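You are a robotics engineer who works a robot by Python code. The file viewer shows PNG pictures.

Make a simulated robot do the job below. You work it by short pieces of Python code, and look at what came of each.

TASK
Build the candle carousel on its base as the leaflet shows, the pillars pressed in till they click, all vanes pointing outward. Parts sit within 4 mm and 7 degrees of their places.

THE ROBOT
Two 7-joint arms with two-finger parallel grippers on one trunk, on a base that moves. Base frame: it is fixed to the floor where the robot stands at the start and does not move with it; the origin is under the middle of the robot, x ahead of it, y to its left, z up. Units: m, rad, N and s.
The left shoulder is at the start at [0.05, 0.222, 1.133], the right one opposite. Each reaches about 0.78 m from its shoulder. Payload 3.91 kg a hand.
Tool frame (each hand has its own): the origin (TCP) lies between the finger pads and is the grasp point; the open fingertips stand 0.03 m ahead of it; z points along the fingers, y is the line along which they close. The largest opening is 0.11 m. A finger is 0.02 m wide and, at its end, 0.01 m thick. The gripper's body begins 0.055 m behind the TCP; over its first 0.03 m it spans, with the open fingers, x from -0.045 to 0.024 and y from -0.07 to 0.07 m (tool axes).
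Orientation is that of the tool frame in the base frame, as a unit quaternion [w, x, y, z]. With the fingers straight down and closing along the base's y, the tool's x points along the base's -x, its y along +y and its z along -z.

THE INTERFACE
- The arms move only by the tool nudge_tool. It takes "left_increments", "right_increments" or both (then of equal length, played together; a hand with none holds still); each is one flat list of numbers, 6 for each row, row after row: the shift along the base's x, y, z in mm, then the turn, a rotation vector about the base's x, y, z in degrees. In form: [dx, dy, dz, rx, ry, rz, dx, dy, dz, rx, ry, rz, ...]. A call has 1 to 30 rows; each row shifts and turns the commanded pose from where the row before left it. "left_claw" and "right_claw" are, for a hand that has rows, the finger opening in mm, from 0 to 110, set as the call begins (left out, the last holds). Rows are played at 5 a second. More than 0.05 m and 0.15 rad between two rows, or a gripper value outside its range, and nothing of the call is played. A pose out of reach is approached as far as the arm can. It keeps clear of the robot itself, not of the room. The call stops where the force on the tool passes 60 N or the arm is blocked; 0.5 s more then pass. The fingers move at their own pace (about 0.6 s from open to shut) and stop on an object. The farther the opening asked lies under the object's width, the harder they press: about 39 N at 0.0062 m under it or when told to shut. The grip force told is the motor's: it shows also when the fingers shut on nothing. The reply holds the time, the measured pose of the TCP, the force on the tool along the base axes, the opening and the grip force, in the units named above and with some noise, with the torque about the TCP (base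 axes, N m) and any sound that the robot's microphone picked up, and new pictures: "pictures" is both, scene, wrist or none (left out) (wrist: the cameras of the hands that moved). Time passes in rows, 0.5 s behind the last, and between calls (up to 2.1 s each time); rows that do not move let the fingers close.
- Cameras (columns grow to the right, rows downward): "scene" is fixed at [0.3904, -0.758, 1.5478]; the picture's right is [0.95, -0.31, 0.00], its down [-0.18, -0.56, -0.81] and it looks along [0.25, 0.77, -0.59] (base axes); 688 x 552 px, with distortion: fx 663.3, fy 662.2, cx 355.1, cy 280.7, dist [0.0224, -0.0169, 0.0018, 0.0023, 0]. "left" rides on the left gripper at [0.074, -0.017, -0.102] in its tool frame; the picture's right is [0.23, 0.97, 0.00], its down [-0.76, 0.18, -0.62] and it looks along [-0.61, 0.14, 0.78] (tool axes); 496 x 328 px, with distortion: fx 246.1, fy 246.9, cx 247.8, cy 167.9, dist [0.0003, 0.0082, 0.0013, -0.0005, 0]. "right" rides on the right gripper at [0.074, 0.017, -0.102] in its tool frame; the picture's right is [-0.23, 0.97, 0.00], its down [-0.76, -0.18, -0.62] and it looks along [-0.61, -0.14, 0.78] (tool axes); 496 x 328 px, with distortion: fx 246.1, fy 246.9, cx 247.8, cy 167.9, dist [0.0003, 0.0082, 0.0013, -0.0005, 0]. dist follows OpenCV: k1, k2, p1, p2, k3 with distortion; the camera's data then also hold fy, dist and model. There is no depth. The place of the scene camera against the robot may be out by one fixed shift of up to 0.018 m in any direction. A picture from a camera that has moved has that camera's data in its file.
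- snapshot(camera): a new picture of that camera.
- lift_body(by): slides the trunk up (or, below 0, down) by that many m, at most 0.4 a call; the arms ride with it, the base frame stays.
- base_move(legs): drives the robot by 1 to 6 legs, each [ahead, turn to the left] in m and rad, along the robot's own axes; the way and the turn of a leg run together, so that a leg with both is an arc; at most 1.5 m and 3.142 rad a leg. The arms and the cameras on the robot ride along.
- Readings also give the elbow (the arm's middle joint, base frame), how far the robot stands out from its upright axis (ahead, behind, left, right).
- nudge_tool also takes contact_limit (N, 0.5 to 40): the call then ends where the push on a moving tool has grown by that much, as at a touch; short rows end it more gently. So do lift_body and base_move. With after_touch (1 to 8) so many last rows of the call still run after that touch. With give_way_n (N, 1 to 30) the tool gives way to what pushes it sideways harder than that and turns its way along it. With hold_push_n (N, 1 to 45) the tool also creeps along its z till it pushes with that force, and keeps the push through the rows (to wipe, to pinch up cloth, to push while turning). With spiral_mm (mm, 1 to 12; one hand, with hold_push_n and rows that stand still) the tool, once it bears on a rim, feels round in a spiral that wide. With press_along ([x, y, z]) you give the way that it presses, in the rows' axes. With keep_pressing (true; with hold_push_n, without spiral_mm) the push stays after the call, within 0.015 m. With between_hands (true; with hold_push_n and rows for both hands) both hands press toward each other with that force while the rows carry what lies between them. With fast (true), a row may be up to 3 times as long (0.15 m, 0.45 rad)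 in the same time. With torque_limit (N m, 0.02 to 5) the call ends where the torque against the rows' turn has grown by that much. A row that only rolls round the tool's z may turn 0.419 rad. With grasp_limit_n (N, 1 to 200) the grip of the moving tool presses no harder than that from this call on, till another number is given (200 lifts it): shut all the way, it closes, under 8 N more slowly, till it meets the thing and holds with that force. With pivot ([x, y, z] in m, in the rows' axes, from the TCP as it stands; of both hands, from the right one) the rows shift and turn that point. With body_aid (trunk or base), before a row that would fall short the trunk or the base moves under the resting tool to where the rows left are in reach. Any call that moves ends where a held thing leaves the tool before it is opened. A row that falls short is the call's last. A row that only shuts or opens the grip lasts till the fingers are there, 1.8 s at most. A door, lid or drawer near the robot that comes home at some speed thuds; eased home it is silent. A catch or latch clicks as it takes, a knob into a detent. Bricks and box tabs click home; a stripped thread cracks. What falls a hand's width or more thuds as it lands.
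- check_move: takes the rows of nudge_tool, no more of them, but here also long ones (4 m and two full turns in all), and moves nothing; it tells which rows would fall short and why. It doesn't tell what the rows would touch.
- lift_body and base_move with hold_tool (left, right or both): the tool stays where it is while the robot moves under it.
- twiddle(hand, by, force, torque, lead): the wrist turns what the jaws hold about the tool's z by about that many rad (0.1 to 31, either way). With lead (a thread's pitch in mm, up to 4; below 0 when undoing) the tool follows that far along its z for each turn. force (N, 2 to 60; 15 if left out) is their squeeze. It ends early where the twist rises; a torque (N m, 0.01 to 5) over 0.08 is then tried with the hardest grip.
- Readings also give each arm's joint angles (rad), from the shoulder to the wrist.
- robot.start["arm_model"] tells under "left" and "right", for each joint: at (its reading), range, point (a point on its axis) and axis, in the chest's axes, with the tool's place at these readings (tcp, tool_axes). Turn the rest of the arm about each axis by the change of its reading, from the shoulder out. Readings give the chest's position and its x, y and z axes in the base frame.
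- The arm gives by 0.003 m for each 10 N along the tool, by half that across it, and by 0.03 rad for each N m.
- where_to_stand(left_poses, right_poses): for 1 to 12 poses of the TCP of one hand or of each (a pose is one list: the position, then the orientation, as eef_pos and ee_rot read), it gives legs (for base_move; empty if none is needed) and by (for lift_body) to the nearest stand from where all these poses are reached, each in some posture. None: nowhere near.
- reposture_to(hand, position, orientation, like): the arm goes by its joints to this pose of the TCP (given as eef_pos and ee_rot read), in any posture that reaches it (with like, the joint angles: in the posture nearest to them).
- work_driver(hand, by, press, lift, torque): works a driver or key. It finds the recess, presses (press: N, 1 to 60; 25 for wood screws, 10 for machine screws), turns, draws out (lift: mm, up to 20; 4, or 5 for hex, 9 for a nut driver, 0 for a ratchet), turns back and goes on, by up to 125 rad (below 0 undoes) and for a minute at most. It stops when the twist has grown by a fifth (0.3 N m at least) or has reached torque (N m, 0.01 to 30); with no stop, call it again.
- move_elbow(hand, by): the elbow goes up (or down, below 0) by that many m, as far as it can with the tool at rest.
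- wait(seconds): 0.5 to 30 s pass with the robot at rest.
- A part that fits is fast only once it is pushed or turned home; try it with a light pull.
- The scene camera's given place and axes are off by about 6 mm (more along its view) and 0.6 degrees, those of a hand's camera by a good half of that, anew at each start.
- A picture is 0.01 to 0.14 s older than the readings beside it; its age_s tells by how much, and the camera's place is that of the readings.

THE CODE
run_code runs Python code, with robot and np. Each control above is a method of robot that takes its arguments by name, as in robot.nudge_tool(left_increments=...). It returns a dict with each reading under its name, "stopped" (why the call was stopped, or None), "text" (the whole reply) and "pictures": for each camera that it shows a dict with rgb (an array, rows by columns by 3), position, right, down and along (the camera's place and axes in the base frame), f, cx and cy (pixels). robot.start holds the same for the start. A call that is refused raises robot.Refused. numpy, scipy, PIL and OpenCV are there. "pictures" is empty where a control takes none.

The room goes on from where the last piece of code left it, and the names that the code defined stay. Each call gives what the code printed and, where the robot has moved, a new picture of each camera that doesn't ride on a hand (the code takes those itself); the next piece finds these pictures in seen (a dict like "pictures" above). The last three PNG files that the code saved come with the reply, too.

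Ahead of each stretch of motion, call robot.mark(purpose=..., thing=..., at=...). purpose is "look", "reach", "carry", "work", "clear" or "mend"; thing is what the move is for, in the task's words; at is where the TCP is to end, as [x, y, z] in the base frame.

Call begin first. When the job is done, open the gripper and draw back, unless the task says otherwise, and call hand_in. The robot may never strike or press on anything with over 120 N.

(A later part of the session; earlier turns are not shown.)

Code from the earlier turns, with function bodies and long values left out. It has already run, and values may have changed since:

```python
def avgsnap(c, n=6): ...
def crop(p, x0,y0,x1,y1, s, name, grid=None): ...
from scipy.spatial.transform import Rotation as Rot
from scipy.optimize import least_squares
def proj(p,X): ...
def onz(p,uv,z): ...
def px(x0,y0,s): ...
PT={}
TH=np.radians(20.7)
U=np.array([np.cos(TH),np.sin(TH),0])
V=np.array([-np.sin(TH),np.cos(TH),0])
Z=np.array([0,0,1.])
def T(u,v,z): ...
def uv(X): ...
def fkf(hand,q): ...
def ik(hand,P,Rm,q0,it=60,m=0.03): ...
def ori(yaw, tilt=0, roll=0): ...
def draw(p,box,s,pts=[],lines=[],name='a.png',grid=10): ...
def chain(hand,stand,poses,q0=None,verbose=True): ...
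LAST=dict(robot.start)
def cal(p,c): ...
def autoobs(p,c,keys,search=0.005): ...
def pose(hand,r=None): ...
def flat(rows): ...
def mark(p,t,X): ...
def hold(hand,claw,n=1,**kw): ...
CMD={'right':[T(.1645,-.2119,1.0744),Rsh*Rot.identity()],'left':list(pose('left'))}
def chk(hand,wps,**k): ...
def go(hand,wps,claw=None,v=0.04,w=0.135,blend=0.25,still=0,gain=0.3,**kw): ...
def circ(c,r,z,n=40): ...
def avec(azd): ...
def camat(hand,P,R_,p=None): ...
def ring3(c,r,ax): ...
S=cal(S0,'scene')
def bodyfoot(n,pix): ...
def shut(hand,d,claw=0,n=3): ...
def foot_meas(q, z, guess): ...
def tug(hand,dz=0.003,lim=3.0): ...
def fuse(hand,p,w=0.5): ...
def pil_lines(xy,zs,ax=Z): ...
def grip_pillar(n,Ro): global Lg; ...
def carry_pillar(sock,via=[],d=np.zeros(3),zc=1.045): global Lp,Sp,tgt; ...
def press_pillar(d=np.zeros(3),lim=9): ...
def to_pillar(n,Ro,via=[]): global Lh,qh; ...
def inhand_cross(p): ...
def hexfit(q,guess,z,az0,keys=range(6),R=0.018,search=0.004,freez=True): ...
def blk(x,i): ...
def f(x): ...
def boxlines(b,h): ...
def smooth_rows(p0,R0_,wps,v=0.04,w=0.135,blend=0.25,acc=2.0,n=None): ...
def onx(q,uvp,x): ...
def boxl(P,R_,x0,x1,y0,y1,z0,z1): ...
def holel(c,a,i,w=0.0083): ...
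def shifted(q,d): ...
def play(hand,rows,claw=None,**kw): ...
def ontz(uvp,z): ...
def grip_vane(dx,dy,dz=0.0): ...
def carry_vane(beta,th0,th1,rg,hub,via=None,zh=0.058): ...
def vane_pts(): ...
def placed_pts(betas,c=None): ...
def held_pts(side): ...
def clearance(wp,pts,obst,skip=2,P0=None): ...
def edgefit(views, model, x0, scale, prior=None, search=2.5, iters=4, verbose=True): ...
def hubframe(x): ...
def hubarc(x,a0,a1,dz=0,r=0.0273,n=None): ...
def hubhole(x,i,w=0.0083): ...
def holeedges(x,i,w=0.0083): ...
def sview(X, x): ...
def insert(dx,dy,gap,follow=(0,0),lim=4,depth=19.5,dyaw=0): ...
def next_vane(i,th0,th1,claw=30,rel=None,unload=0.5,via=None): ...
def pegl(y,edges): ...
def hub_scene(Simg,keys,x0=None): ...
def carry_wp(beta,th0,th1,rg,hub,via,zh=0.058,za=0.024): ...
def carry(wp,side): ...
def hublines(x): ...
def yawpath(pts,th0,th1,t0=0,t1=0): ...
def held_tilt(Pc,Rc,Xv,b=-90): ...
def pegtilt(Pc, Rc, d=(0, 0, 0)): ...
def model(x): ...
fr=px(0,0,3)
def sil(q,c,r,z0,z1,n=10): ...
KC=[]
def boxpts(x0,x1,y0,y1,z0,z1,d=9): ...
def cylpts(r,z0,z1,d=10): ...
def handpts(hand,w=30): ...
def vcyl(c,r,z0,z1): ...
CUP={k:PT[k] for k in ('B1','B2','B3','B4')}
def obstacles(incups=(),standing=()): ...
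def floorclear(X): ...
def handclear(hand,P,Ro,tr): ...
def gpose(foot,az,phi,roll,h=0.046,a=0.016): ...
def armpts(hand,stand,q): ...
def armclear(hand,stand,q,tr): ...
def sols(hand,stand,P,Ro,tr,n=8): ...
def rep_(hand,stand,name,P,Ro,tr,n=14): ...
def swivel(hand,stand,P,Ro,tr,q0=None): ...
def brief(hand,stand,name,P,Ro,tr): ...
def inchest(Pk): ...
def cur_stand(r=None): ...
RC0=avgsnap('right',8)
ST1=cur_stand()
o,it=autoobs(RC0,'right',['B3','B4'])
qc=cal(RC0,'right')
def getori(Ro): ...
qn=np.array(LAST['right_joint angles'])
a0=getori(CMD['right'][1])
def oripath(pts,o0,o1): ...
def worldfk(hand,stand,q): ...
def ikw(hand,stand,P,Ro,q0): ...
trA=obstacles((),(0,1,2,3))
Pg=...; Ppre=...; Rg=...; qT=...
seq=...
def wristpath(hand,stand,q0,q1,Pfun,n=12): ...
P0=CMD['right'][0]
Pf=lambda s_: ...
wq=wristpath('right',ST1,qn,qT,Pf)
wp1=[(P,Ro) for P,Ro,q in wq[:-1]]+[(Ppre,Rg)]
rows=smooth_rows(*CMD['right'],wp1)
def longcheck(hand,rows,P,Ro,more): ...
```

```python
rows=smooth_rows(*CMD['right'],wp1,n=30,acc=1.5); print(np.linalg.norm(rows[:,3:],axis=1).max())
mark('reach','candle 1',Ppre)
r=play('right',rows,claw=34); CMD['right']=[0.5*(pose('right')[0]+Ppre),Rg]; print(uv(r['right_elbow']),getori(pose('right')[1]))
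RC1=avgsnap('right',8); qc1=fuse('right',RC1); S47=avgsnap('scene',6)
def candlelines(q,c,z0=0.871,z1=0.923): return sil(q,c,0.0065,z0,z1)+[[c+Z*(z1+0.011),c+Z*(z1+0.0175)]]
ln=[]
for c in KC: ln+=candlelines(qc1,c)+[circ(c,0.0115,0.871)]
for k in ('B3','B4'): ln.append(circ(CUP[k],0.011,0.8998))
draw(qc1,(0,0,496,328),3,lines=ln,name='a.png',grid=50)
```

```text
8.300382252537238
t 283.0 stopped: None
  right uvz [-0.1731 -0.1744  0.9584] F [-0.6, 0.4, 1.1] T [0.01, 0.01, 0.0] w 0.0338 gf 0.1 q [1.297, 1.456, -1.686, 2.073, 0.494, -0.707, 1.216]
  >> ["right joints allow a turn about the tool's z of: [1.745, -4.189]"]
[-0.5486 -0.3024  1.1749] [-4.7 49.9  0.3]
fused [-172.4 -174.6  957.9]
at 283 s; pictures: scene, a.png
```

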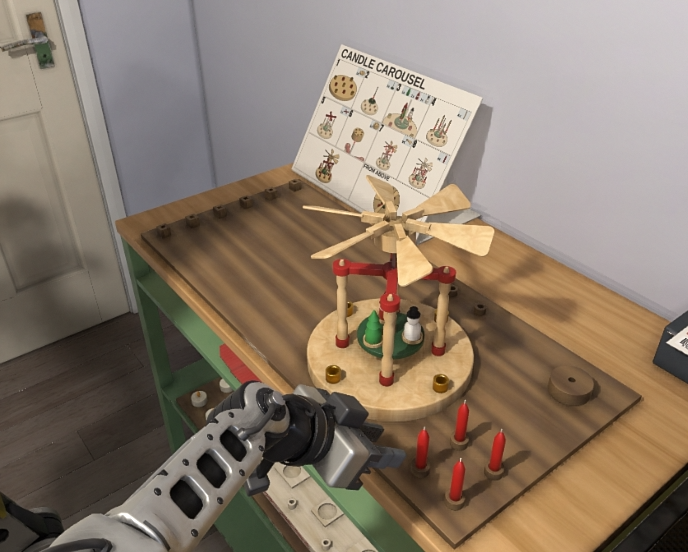

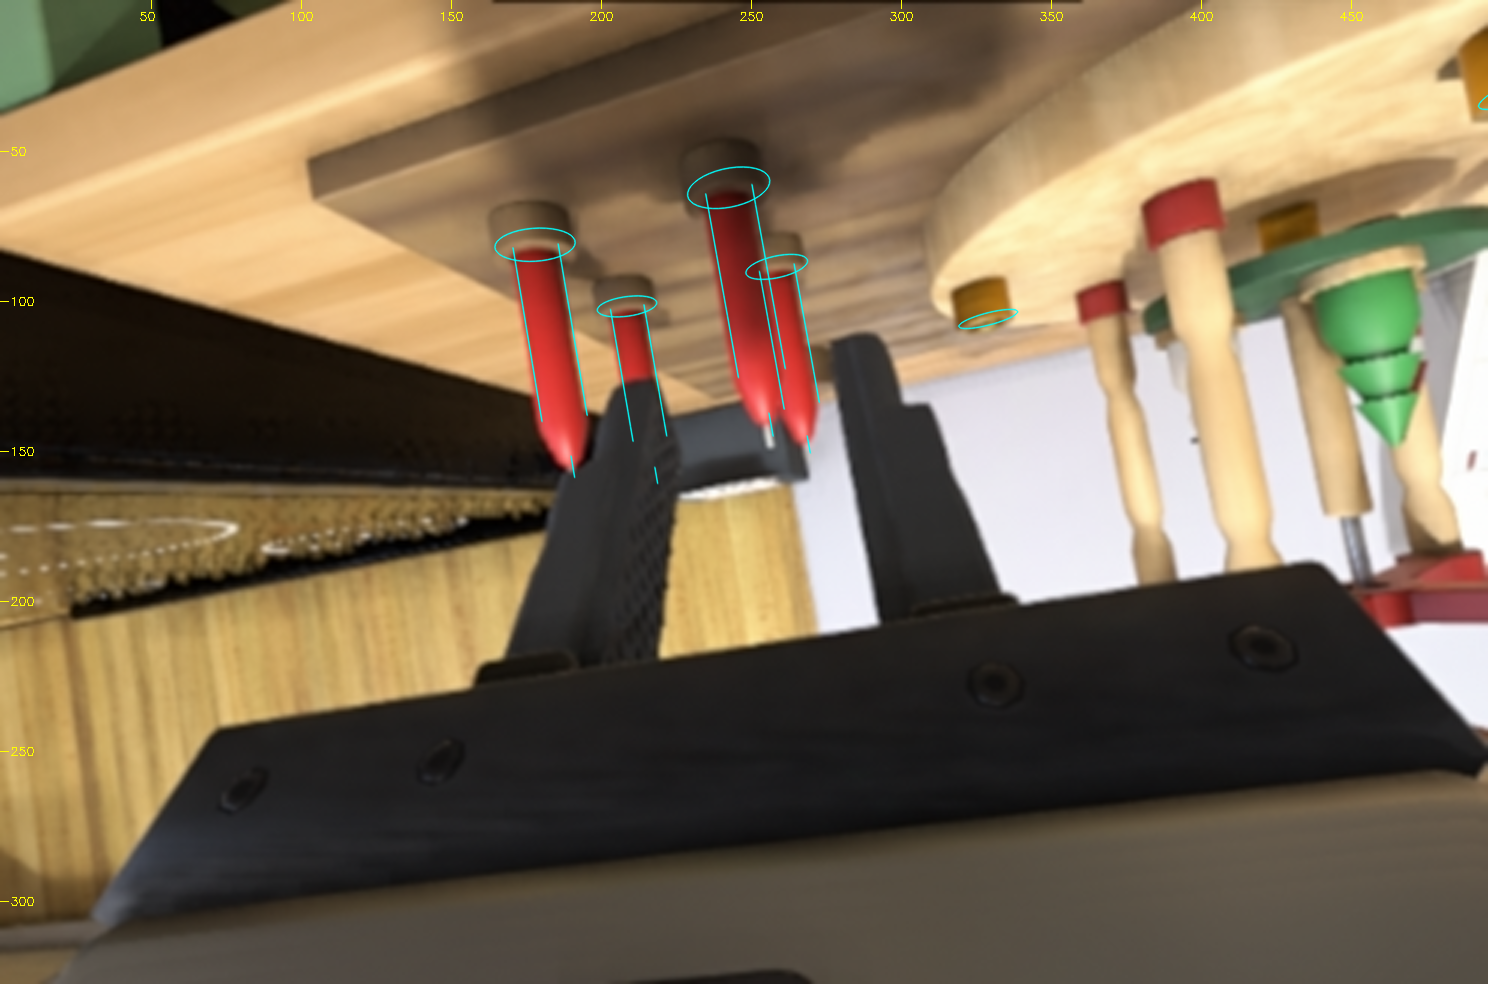

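```python
def candle_in_tool(p,hand='right',P=None,Ro=None,c0=None,zs=(0.876,0.893)):
    # lateral place of a standing candle as the hand camera sees it (depth from the world model)
    q=camat(hand,P,Ro,p); ydir=Ro.apply([0,1,0])
    m=lambda x:[(0,l) for l in sil(q,c0+ydir*x[0]/1e3,x[1]/1e3,*zs)]
    x=edgefit([q],m,[0,6.5],[1,1],prior=[3,0.5],search=3.0); c=c0+ydir*x[0]/1e3; print('shift',np.round(x,2)); return c,q
c2,_=candle_in_tool(RC1,P=CMD['right'][0],Ro=CMD['right'][1],c0=KC[1],zs=(0.878,0.895))
Pg,Rg=gpose(c2+Z*0.8615,-5,50,0)
mark('reach','candle 1',Pg)
r=go('right',[(Pg-avec(-5)*0.025+Z*0.01,Rg,0.025),(Pg,Rg,0.012)])
RC2=avgsnap('right',8); qc2=fuse('right',RC2); S48=avgsnap('scene',8)
c2,_=candle_in_tool(RC2,P=CMD['right'][0],Ro=CMD['right'][1],c0=KC[1])
def rel(c,hand='right'):
    P,Ro=CMD[hand]; z=Ro.apply([0,0,1]); f_=z*[1,1,0]/np.linalg.norm(z[:2]); d=c-P; return np.round([d@f_*1e3,d@Ro.apply([0,1,0])*1e3,P[2]*1e3],2)
print('candle ahead, side, tcp z',rel(c2),'want',16*np.sin(np.radians(50)),0,Pg[2]*1e3)
draw(qc2,(170,10,330,170),6,lines=candlelines(qc2,c2)+[circ(c2,0.0115,0.871),circ(c2,0.0115,0.8615)],name='a.png')
def fingerlines(P,Ro,w): return boxl(P,Ro,-10,10,w/2,w/2+10,5,30)+boxl(P,Ro,-10,10,-w/2-10,-w/2,5,30)
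draw(dict(S,rgb=S48['rgb']),(380,400,470,490),11,lines=fingerlines(*CMD['right'],34),name='b.png')
```

```text
rms px 0.12 n 22
shift [-1.23  6.46]
t 284.8 stopped: None
  right uvz [-0.1128 -0.1829  0.9171] F [0.6, 0.3, -0.2] T [0.0, 0.0, 0.01] w 0.0338 gf 0.0 q [1.213, 1.255, -1.641, 1.784, 0.494, -0.613, 1.197]
  >> ["right joints allow a turn about the tool's z of: [3.84, -4.712]"]
  off mm [-1.1 -0.6 -0.7] deg [0.06 0.09 0.19]
fused [-112.8 -183.   917. ]
rms px 0.16 n 22
shift [-1.16  6.5 ]
candle ahead, side, tcp z [ 13.18  -0.26 916.96] want 12.256711089903648 0 917.7814452524389
at 285 s; pictures: scene, a.png, b.png
```

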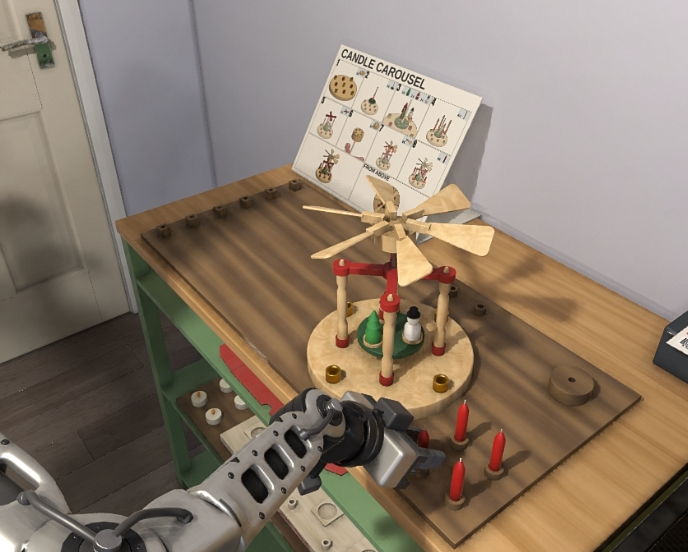

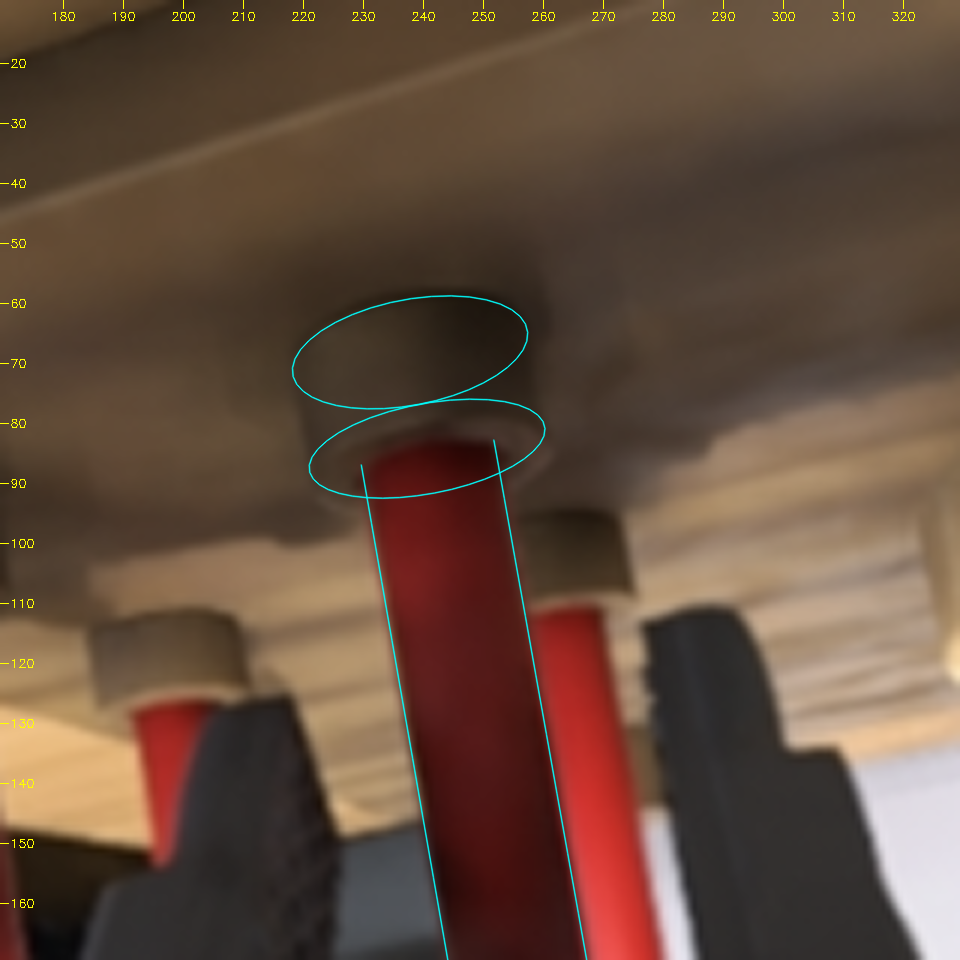

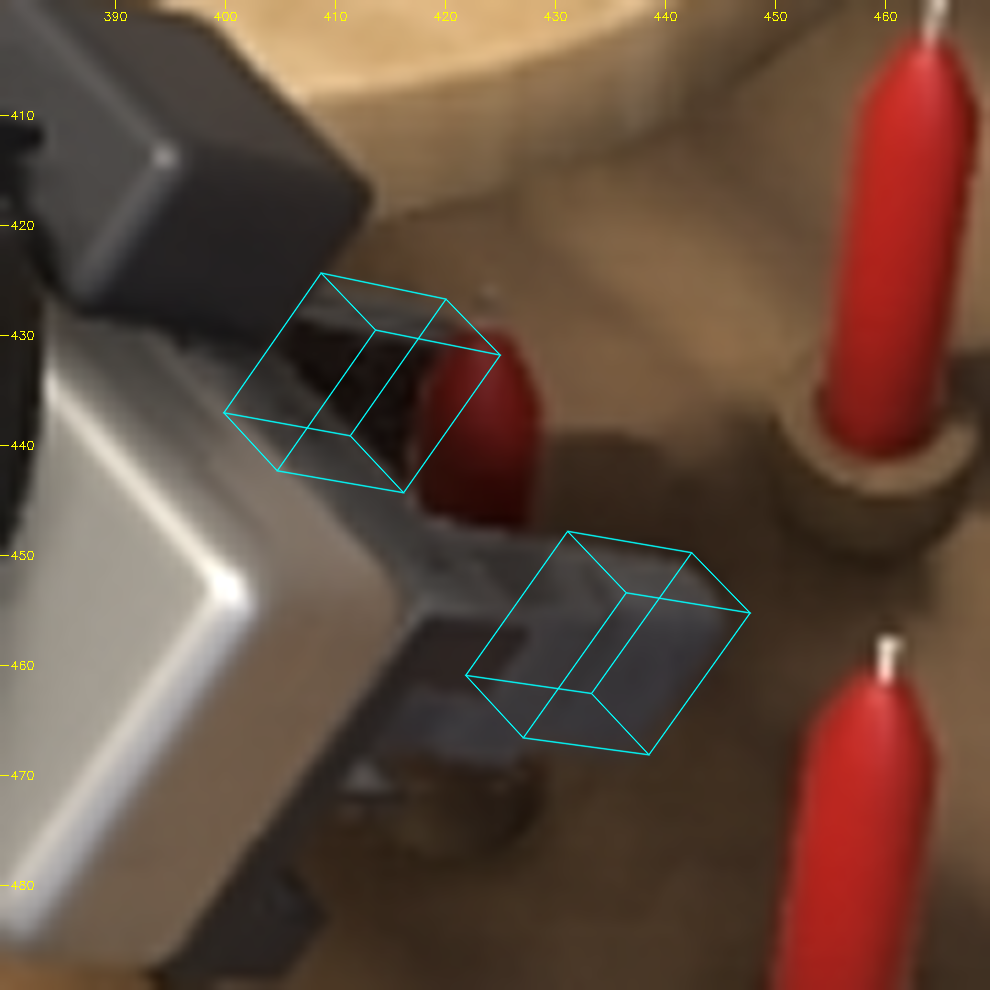

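```python
mark('reach','candle 1',CMD['right'][0])
r=hold('right',9.3,2)
RC3=avgsnap('right',8); qc3=fuse('right',RC3)
c2,_=candle_in_tool(RC3,P=CMD['right'][0],Ro=CMD['right'][1],c0=KC[1],zs=(0.875,0.884)); print(rel(c2))
P0,R0g=CMD['right']; FOOT=R0g.inv().apply(c2+Z*0.8615-P0); CAX=R0g.inv().apply(Z); print(FOOT*1e3)
def heldcandle(): return np.array([FOOT+CAX*h+0.0065*(np.cos(a)*np.array([0,1,0])+np.sin(a)*np.cross(CAX,[0,1,0])) for h in np.linspace(0,0.078,14) for a in np.linspace(0,2*np.pi,8,endpoint=False)])
def footpose(X,az,phi=50):
    Ro=ori(az,phi,0); return X-Ro.apply(FOOT),Ro
def pathclear(wp,tr,held=True,w=14,v=0.03):
    P,R_=CMD['right']; P=P.copy(); rows=smooth_rows(P,R_,wp,v=v); out=[]; hp=handpts('right',w); hc=heldcandle(); q=np.array(LAST['right_joint angles']); st=cur_stand()
    for row in rows:
        P=P+row[:3]/1e3; R_=Rot.from_rotvec(np.radians(row[3:]))*R_; X=P+R_.apply(hp); q,e=ikw('right',st,P,R_,q)
        out.append([min(tr.query(X)[0].min(),floorclear(X))*1e3,tr.query(P+R_.apply(hc))[0].min()*1e3 if held else 0,armclear('right',st,q,tr)[0]*1e3])
    out=np.round(out).astype(int); print('hand',out[:,0]); print('candle',out[:,1]); print('arm',out[:,2],np.round(q,2))
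B1f=CUP['B1']*[1,1,0]
wp=[(P0+Z*0.016,None,0.008),(*footpose(T(-0.112,-0.172,0.918),-5),0.025),footpose(T(-0.148,-0.06,0.93),-10),footpose(T(-0.135,0.07,0.93),-22),footpose(T(-0.06,0.135,0.925),-35),(*footpose(B1f+Z*0.918,-38),0.02),(*footpose(B1f+Z*0.9065,-38),0.008)]
chk('right',wp,v=0.03); pathclear(wp,obstacles((),(0,2,3)))
crop(RC3,170,10,330,210,5,'a.png',10)
```

```text
t 285.6 stopped: None
  right uvz [-0.1127 -0.1826  0.9171] F [0.5, -0.2, 0.0] T [0.02, 0.01, -0.02] w 0.0128 gf 19.7 q [1.21, 1.253, -1.637, 1.785, 0.487, -0.623, 1.21]
  >> ["right joints allow a turn about the tool's z of: [3.84, -4.712]"]
fused [-113.  -182.2  917.5]
rms px 0.16 n 22
shift [-1.03  6.47]
[ 13.5   -0.41 917.55]
[34.2163  0.1557 46.3982]
23 rows: every row is in reach
hand [31 31 33 41 55 70 62 56 53 49 47 50 54 53 47 46 47 41 31 22 23 25 25]
candle [46 46 48 53 66 67 59 55 53 46 40 46 50 49 46 45 43 39 27 21 17 11  9]
arm [134 133 131 131 131 127 124 125 125 122 121 123 119 108  93  82  74  65  55  44  38  37  37] [ 1.31  0.08 -1.52  1.09  0.46 -1.56  1.68]
at 286 s; pictures: scene, a.png
```

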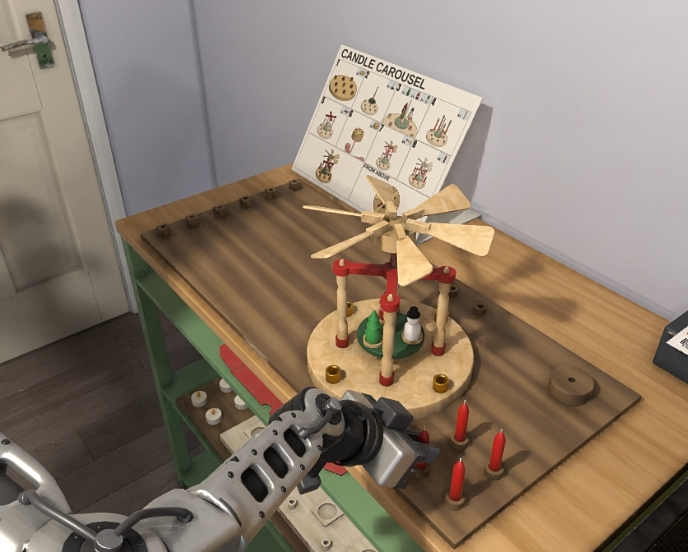

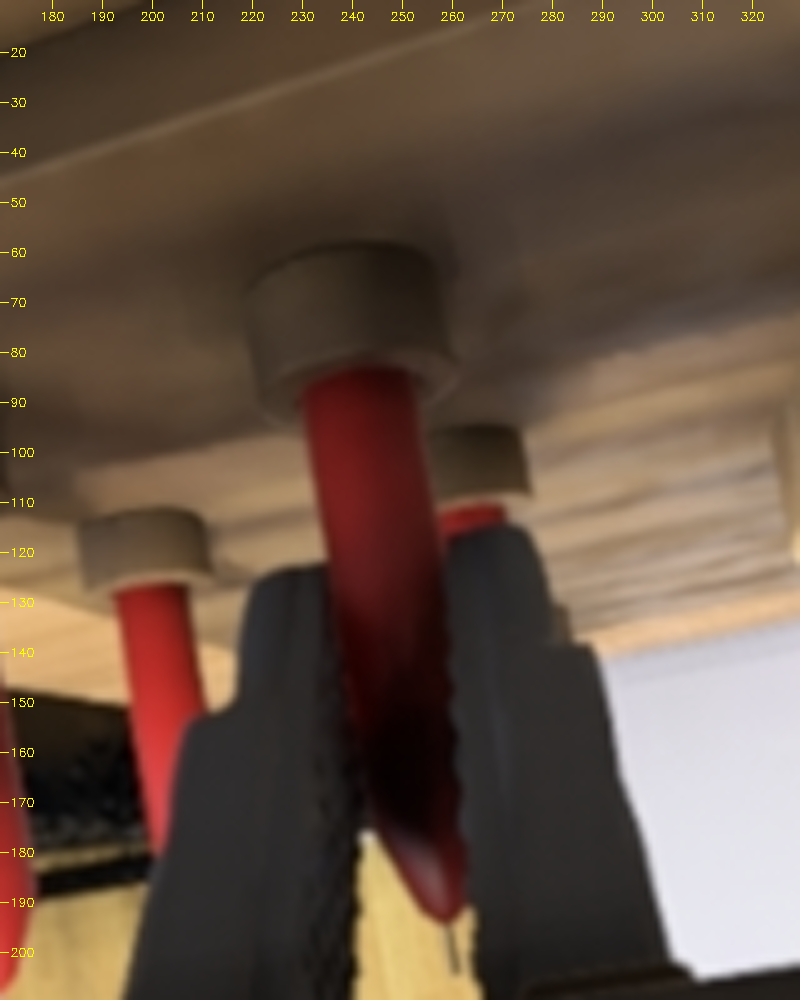

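```python
wp=[(P0+Z*0.024,None,0.010),(*footpose(T(-0.112,-0.172,0.92),-5),0.025),footpose(T(-0.148,-0.06,0.93),-10),footpose(T(-0.135,0.07,0.93),-22),footpose(T(-0.06,0.135,0.922),-35),(*footpose(B1f+Z*0.914,-38),0.018)]
if chk('right',wp,v=0.03):
    mark('carry','candle 1',wp[-1][0])
    r=go('right',wp,v=0.03); print(uv(r['right_elbow']))
    RC4=avgsnap('right',8); qc4=fuse('right',RC4); S49=avgsnap('scene',8)
    def heldlines(q,P,Ro,foot=None):
        f_=P+Ro.apply(FOOT if foot is None else foot); ax=Ro.apply(CAX); return [circ(f_,0.0065,f_[2])]+[[l[0]*[1,1,0]+Z*f_[2],l[0]*[1,1,0]+Z*f_[2]+ax*0.04] for l in sil(q,f_,0.0065,0,1,2)]
    def cuplines(c): return [circ(c,0.011,0.8998),circ(c,0.011,0.8845),circ(c,0.0073,0.8985)]
    ln=heldlines(qc4,*CMD['right'])+cuplines(CUP['B1'])
    draw(qc4,(0,0,496,328),3,lines=ln+cuplines(CUP['B2'])+[circ(PT[k],0.0095,0.897) for k in ('R1','R2','R3')],name='a.png',grid=50)
    draw(qc4,(190,5,290,105),10,lines=ln,name='b.png')
    crop(S49,290,250,400,350,9,'c.png',10)
```

```text
22 rows: every row is in reach
t 290.5 stopped: None
  right uvz [-0.0071  0.1118  0.9691] F [-0.7, -0.4, 0.2] T [0.0, 0.0, -0.01] w 0.0128 gf 19.4 q [1.306, 0.077, -1.491, 1.084, 0.438, -1.569, 1.655]
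  >> ["right joints allow a turn about the tool's z of: [1.92, -4.887]"]
  off mm [ 0.5 -0.7 -0.9] deg [-0.29  0.18  0.28]
[-0.3001 -0.0248  1.1191]
fused [ -7.8 112.2 969.3]
at 290 s; pictures: scene, a.png, b.png, c.png
```

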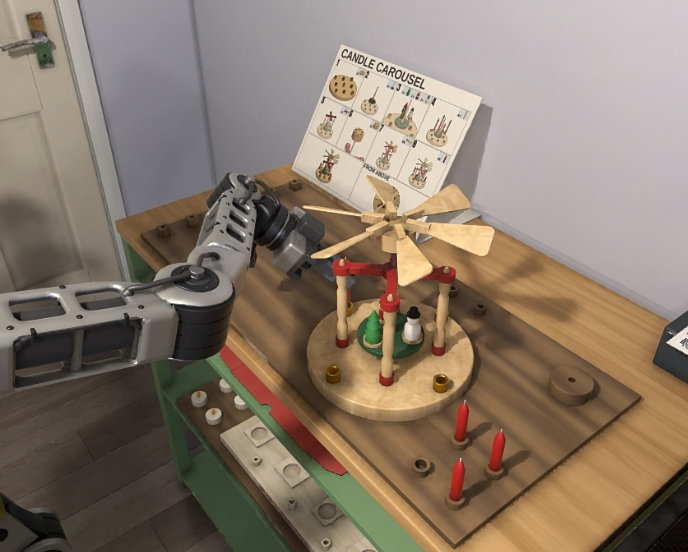

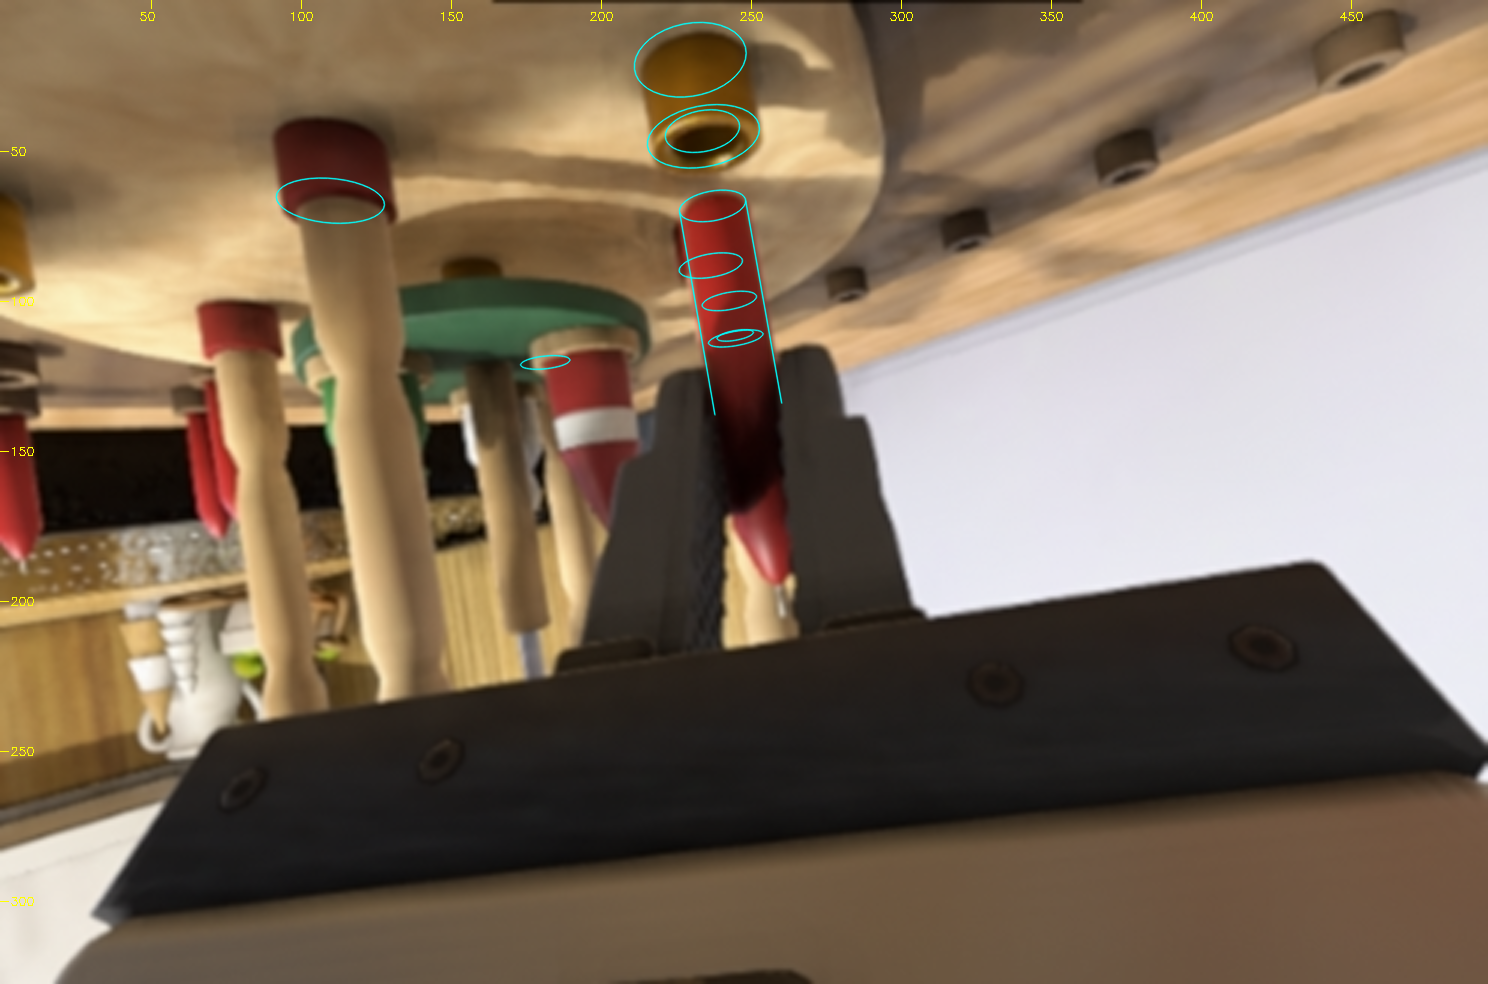

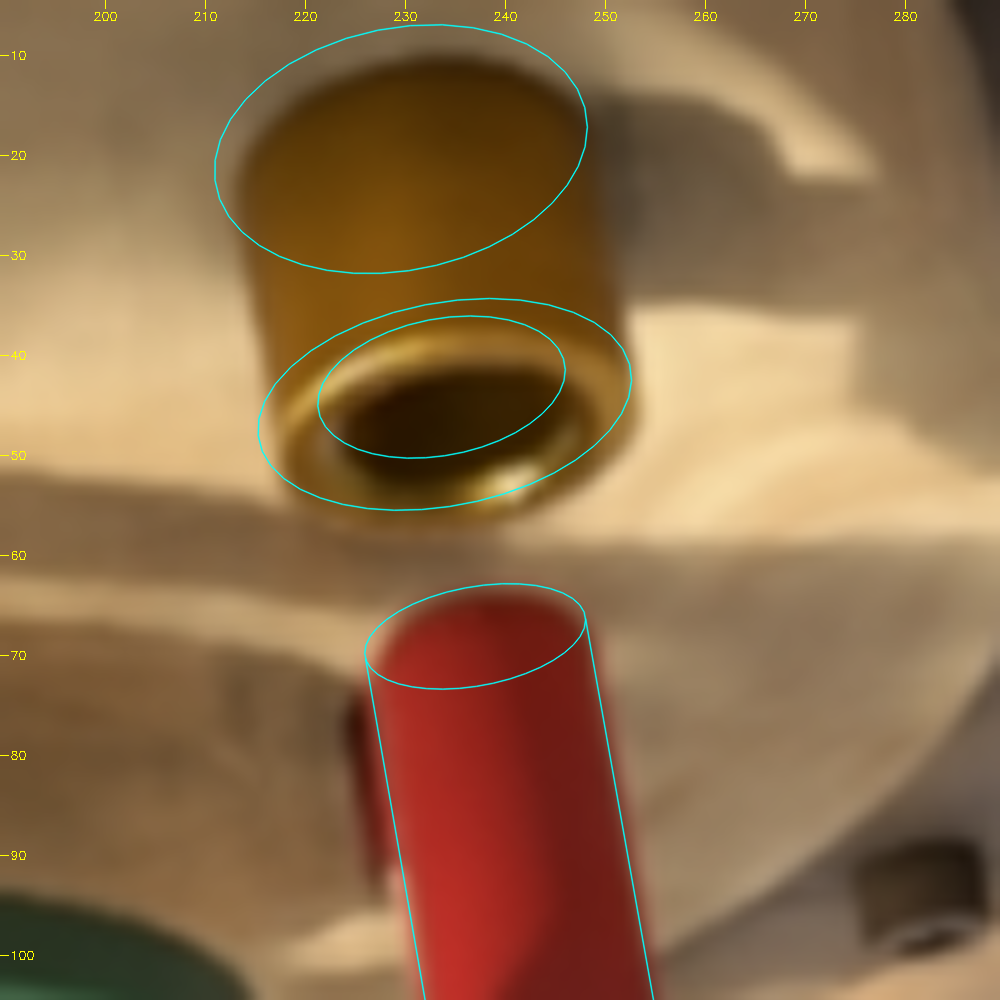

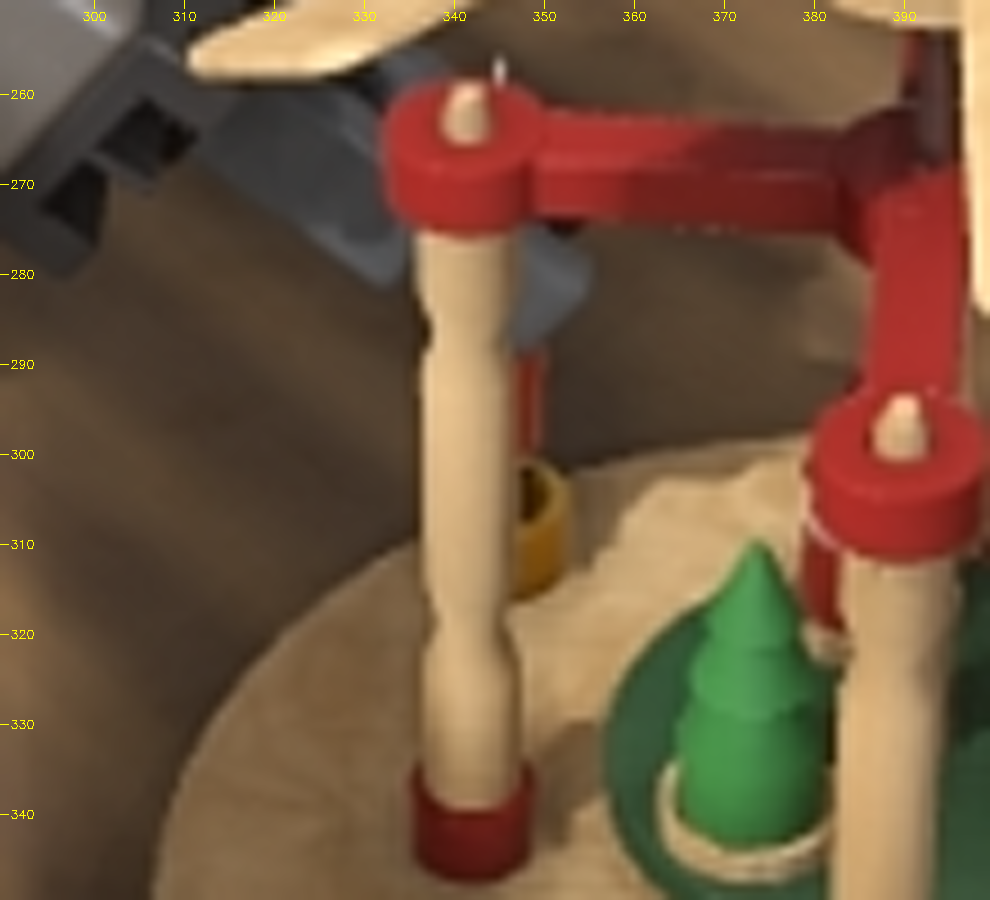

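```python
def lateral(q,cup,zs_c=(0.006,0.02),rc=0.0107):
    P,Ro=CMD['right']; ydir=Ro.apply([0,1,0]); f_=P+Ro.apply(FOOT)
    a=edgefit([q],lambda x:[(0,l) for l in sil(q,cup+ydir*x[0]/1e3,x[1]/1e3,0.889,0.898)],[0,rc*1e3],[1,1],prior=[3,0.5],search=2.5,verbose=False)
    b=edgefit([q],lambda x:[(0,l) for l in sil(q,f_+ydir*x[0]/1e3,x[1]/1e3,f_[2]+zs_c[0],f_[2]+zs_c[1])],[0,6.5],[1,1],prior=[3,0.5],search=2.0,verbose=False)
    z=Ro.apply([0,0,1]); fw=z*[1,1,0]/np.linalg.norm(z[:2])
    dy=(cup-f_)@ydir*1e3+a[0]-b[0]; dfw=(cup-f_)@fw*1e3
    print('cup',np.round(a,2),'candle',np.round(b,2),'-> side %.2f  ahead(model) %.2f  foot z %.1f'%(dy,dfw,f_[2]*1e3)); return dy,dfw,fw,ydir
dy,dfw,fw,ydir=lateral(qc4,CUP['B1'],zs_c=(0.018,0.028))
Sq49=dict(S,rgb=S49['rgb']); P,Ro=CMD['right']; f_=P+Ro.apply(FOOT)
def side(q,c,r_,z0,z1,k): return sil(q,c,r_,z0,z1)[k]
k=0 if proj(Sq49,sil(Sq49,f_,0.0065,0.9,0.92)[0][0])[0]>proj(Sq49,f_)[0] else 1
a=edgefit([Sq49],lambda x:[(0,side(Sq49,CUP['B1']+fw*x[0]/1e3,0.0107,0.888,0.898,k))],[0],[1],prior=[3],search=1.5)
b=edgefit([Sq49],lambda x:[(0,side(Sq49,f_+fw*x[0]/1e3,0.0065,f_[2]+0.006,f_[2]+0.019,k))],[0],[1],prior=[3],search=1.5)
print('scene: cup',a,'candle',b,'-> ahead',dfw+a[0]-b[0])
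w_=f_+Ro.apply(CAX)*0.078; print('wick px',proj(Sq49,w_),'seen',px(290,250,9)(500,62))
draw(Sq49,(332,248,365,322),16,lines=cuplines(CUP['B1'])+heldlines(Sq49,P,Ro),pts=[w_],name='a.png')
```

```text
cup [ 0.52 10.66] candle [0.2  6.62] -> side 0.90  ahead(model) -0.00  foot z 913.3
rms px 0.3 n 8
rms px 0.3 n 11
scene: cup [-0.663] candle [0.2583] -> ahead -0.9247913207698293
wick px [345.4824 257.1817] seen [345.1111 256.4444]
at 290 s; pictures: a.png
```

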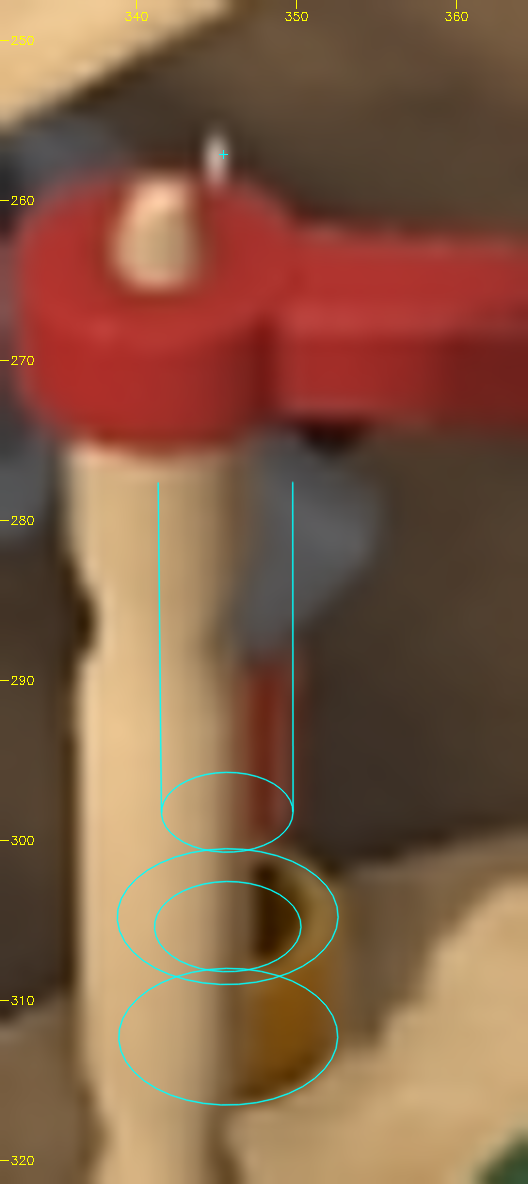

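```python
def set_candle(dfw,dy,fw,ydir,name,lim=4):
    P,Ro=CMD['right']; zf=(P+Ro.apply(FOOT))[2]; d=(fw*dfw+ydir*dy)/1e3; d[2]=0
    Pe=P+d-Z*(zf-0.8805)
    mark('carry',name,Pe)
    r=go('right',[(P+d-Z*max(0.0005,zf-0.905),None,0.004),(Pe,None,0.004)],contact_limit=lim,blend=0.1)
    print('foot z',np.round((pose('right')[0]+Ro.apply(FOOT))[2]*1e3,1))
    return avgsnap('right',8),avgsnap('scene',6)
RC5,S50=set_candle(-0.2,0.9,fw,ydir,'candle 1')
crop(RC5,170,10,330,210,5,'a.png',10)
crop(S50,290,250,400,350,9,'c.png',10)
```

```text
t 292.5 stopped: stopped in row 7 (right hand): the force on the tool changed by as much as was asked; the commanded pose now lies on the row's line, as far along as the tool got
  right uvz [-0.0045  0.1128  0.9552] F [-1.9, -0.3, -0.2] T [-0.02, 0.13, 0.01] w 0.0128 gf 19.3 q [1.281, 0.063, -1.494, 1.047, 0.421, -1.539, 1.658]
  >> ["right joints allow a turn about the tool's z of: [1.92, -4.887]", "stopped in row 7 (right hand): the force on the tool changed by as much as was asked; the commanded pose now lies on the row's line, as far along as the tool got"]
  off mm [ 2.9 -0.3 18.7] deg [-0.09  0.22  0.12]
foot z 899.2
at 292 s; pictures: scene, a.png, c.png
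```

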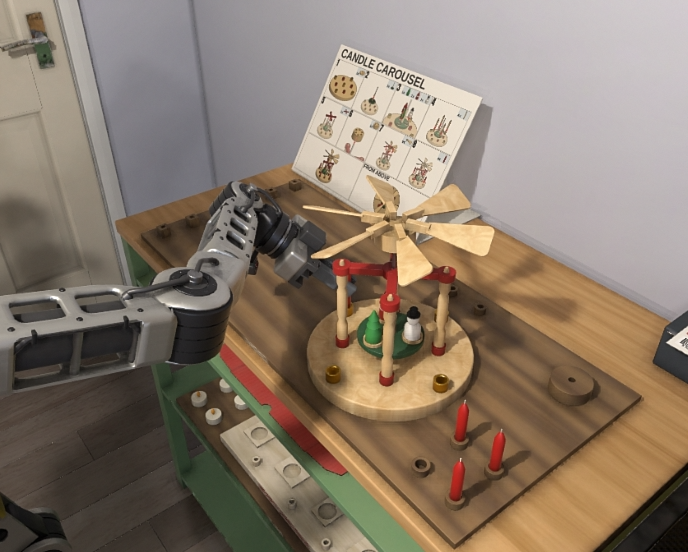

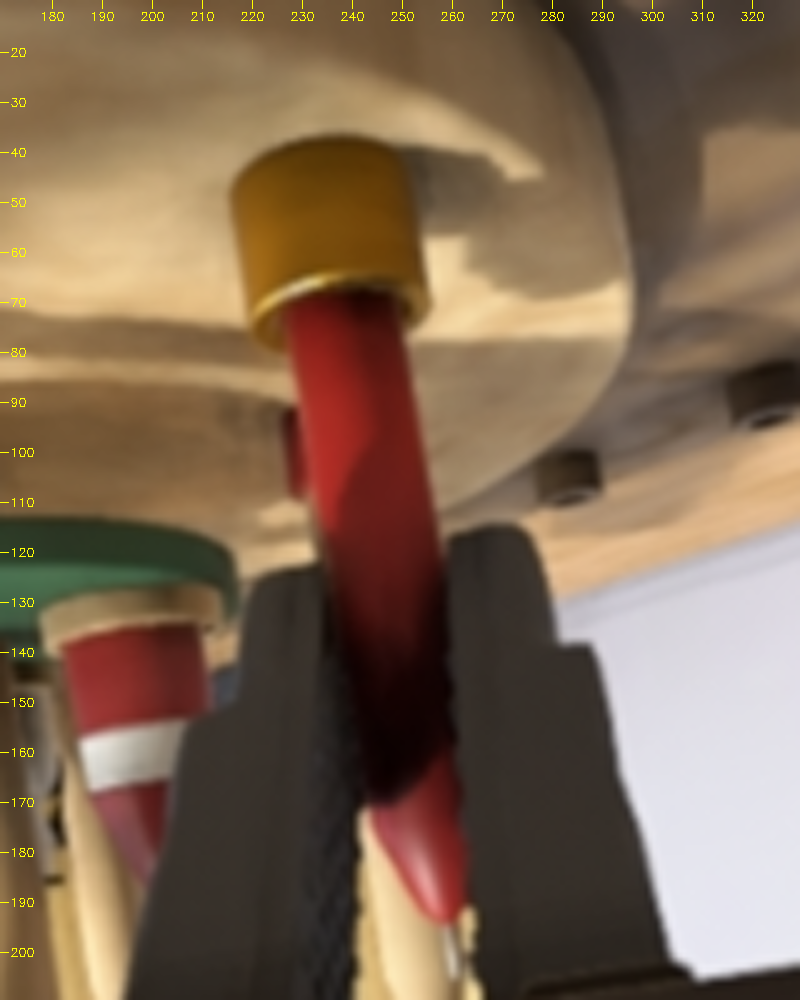

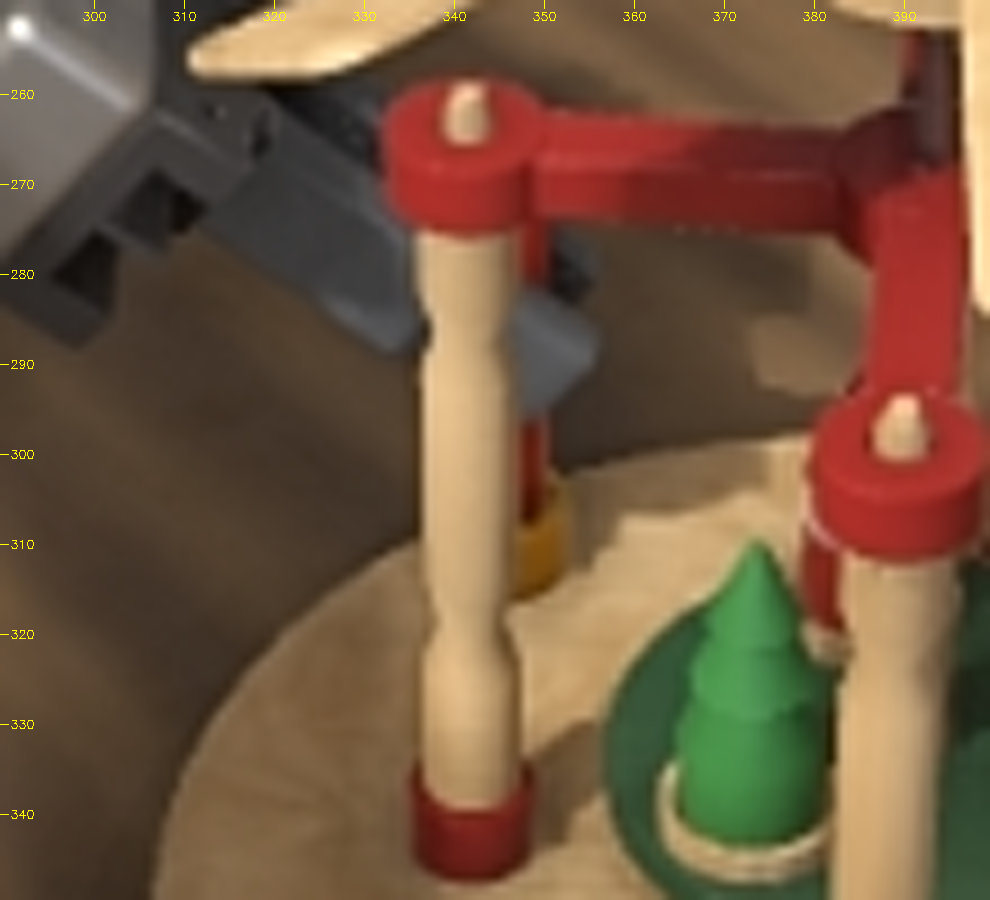

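```python
rows=[[-0.7,0,-0.5,0,0,0],[-0.5,0,-1.5,0,0,0]]+[[0,0,-3.4,0,0,0]]*5
r=play('right',rows,contact_limit=5); CMD['right'][0]=pose('right')[0]
print('foot z',np.round((pose('right')[0]+CMD['right'][1].apply(FOOT))[2]*1e3,1))
RC6=avgsnap('right',8); S51=avgsnap('scene',6)
crop(RC6,170,10,330,210,5,'a.png',10)
crop(S51,290,250,400,350,9,'c.png',10)
```

```text
t 294.5 stopped: stopped in row 7 (right hand): the force on the tool changed by as much as was asked; the commanded pose now lies on the row's line, as far along as the tool got
  right uvz [-0.0067  0.1137  0.9417] F [-0.5, 0.6, 0.5] T [0.01, -0.03, -0.03] w 0.0128 gf 19.2 q [1.255, 0.056, -1.501, 1.033, 0.394, -1.52, 1.677]
  >> ["right joints allow a turn about the tool's z of: [1.92, -5.061]", "stopped in row 7 (right hand): the force on the tool changed by as much as was asked; the commanded pose now lies on the row's line, as far along as the tool got"]
foot z 885.6
at 294 s; pictures: scene, a.png, c.png
```

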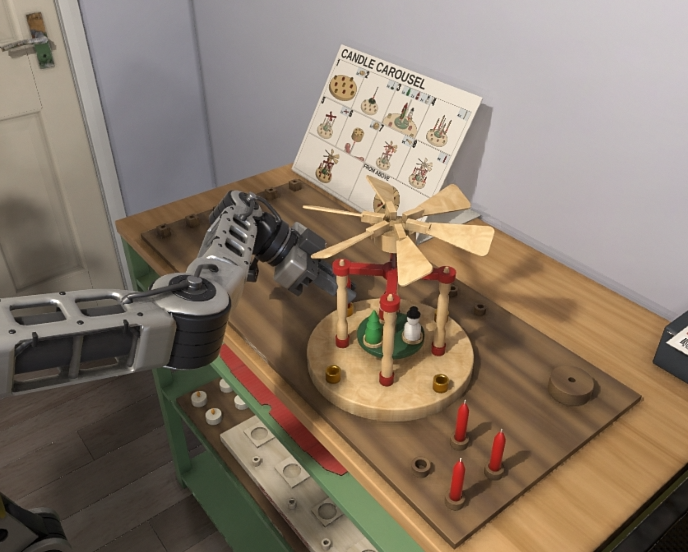

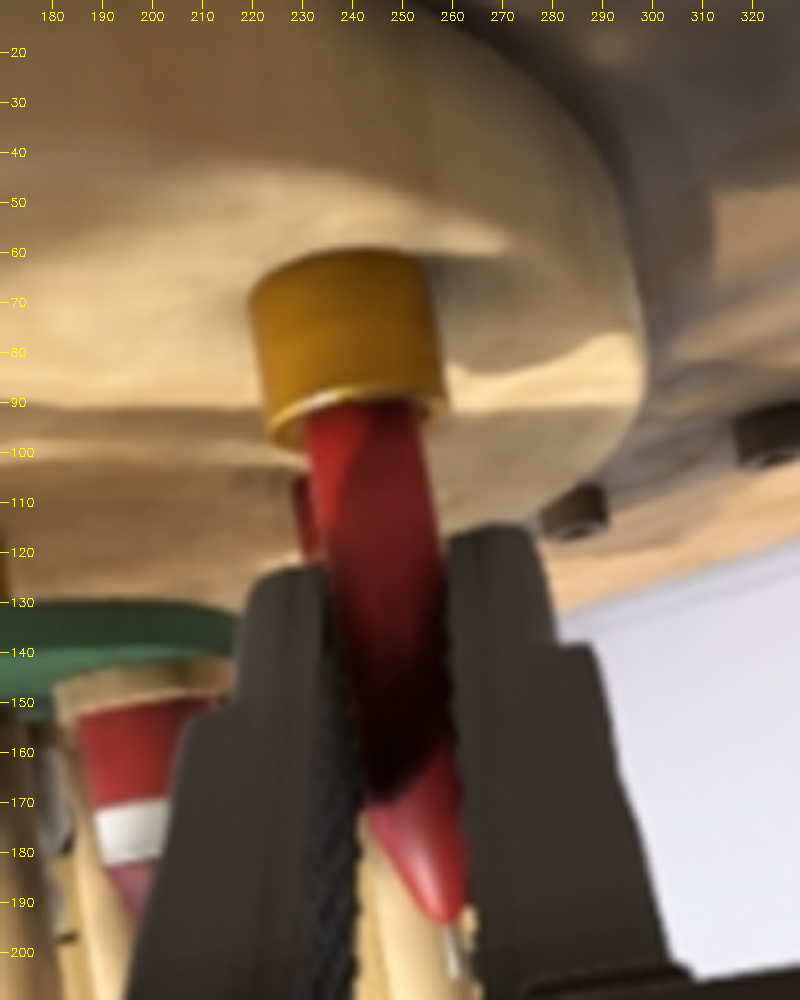

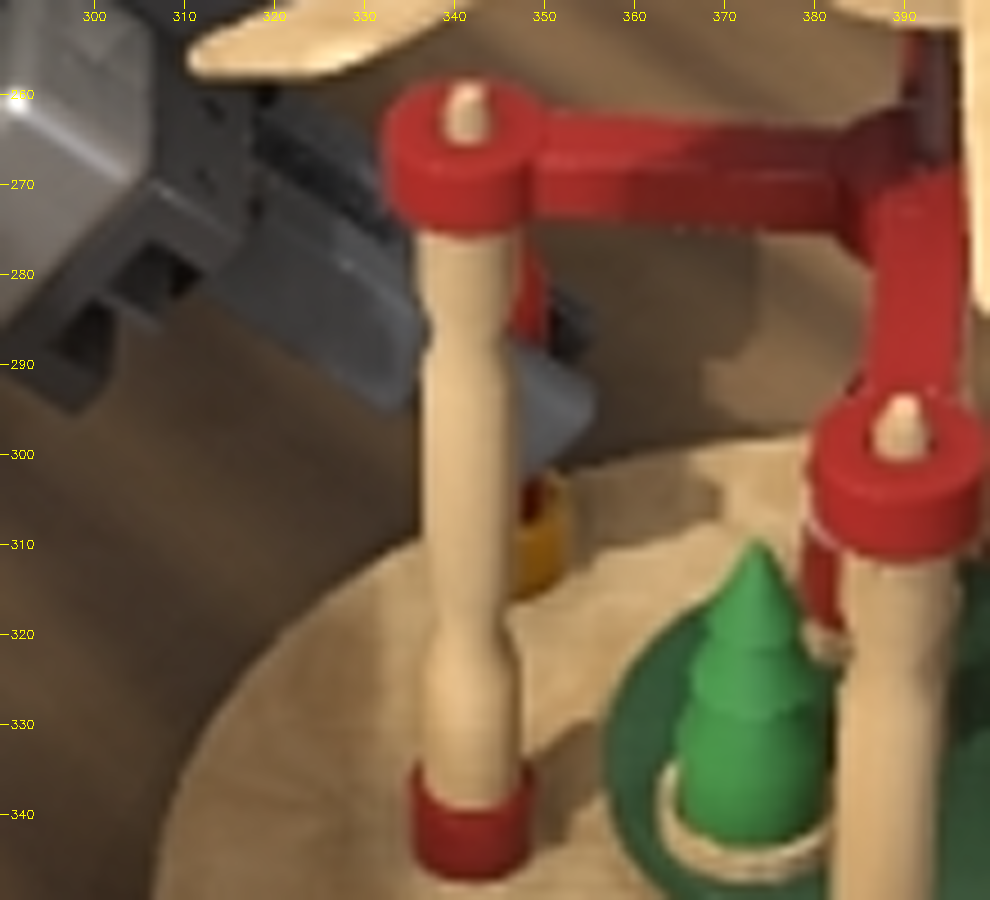

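```python
P,Ro=CMD['right']
def to_candle(wp,i,az,tr,claw=34,name='candle'):
    Pg,Rg=gpose(KC[i]+Z*0.8615,az,50,0)
    wp=wp+[(Pg-avec(az)*0.05+Z*0.02,Rg),(Pg-avec(az)*0.022+Z*0.006,Rg,0.02),(Pg,Rg,0.012)]
    ok=chk('right',wp,v=0.035); pathclear(wp,tr,held=False,w=claw,v=0.035); return wp if ok else None
back=P-fw*0.045+Z*0.012
wp=to_candle([(back,None,0.015),gpose(T(-0.13,0.10,0.905),-25,50,0),gpose(T(-0.165,-0.05,0.905),-10,50,0)],3,0,obstacles(('B1',),(0,2,3)))
```

```text
22 rows: every row is in reach
hand [10 10 14 25 37 45 56 58 53 53 52 60 64 64 60 38 28 23 12 11 11 11]
candle [0 0 0 0 0 0 0 0 0 0 0 0 0 0 0 0 0 0 0 0 0 0]
arm [ 42  49  58  65  75  90 106 120 127 130 135 141 147 155 167 183 181 161 155 144 135 133] [ 1.25  1.32 -1.7   1.62  0.79 -0.36  0.83]
at 294 s; pictures: scene
```

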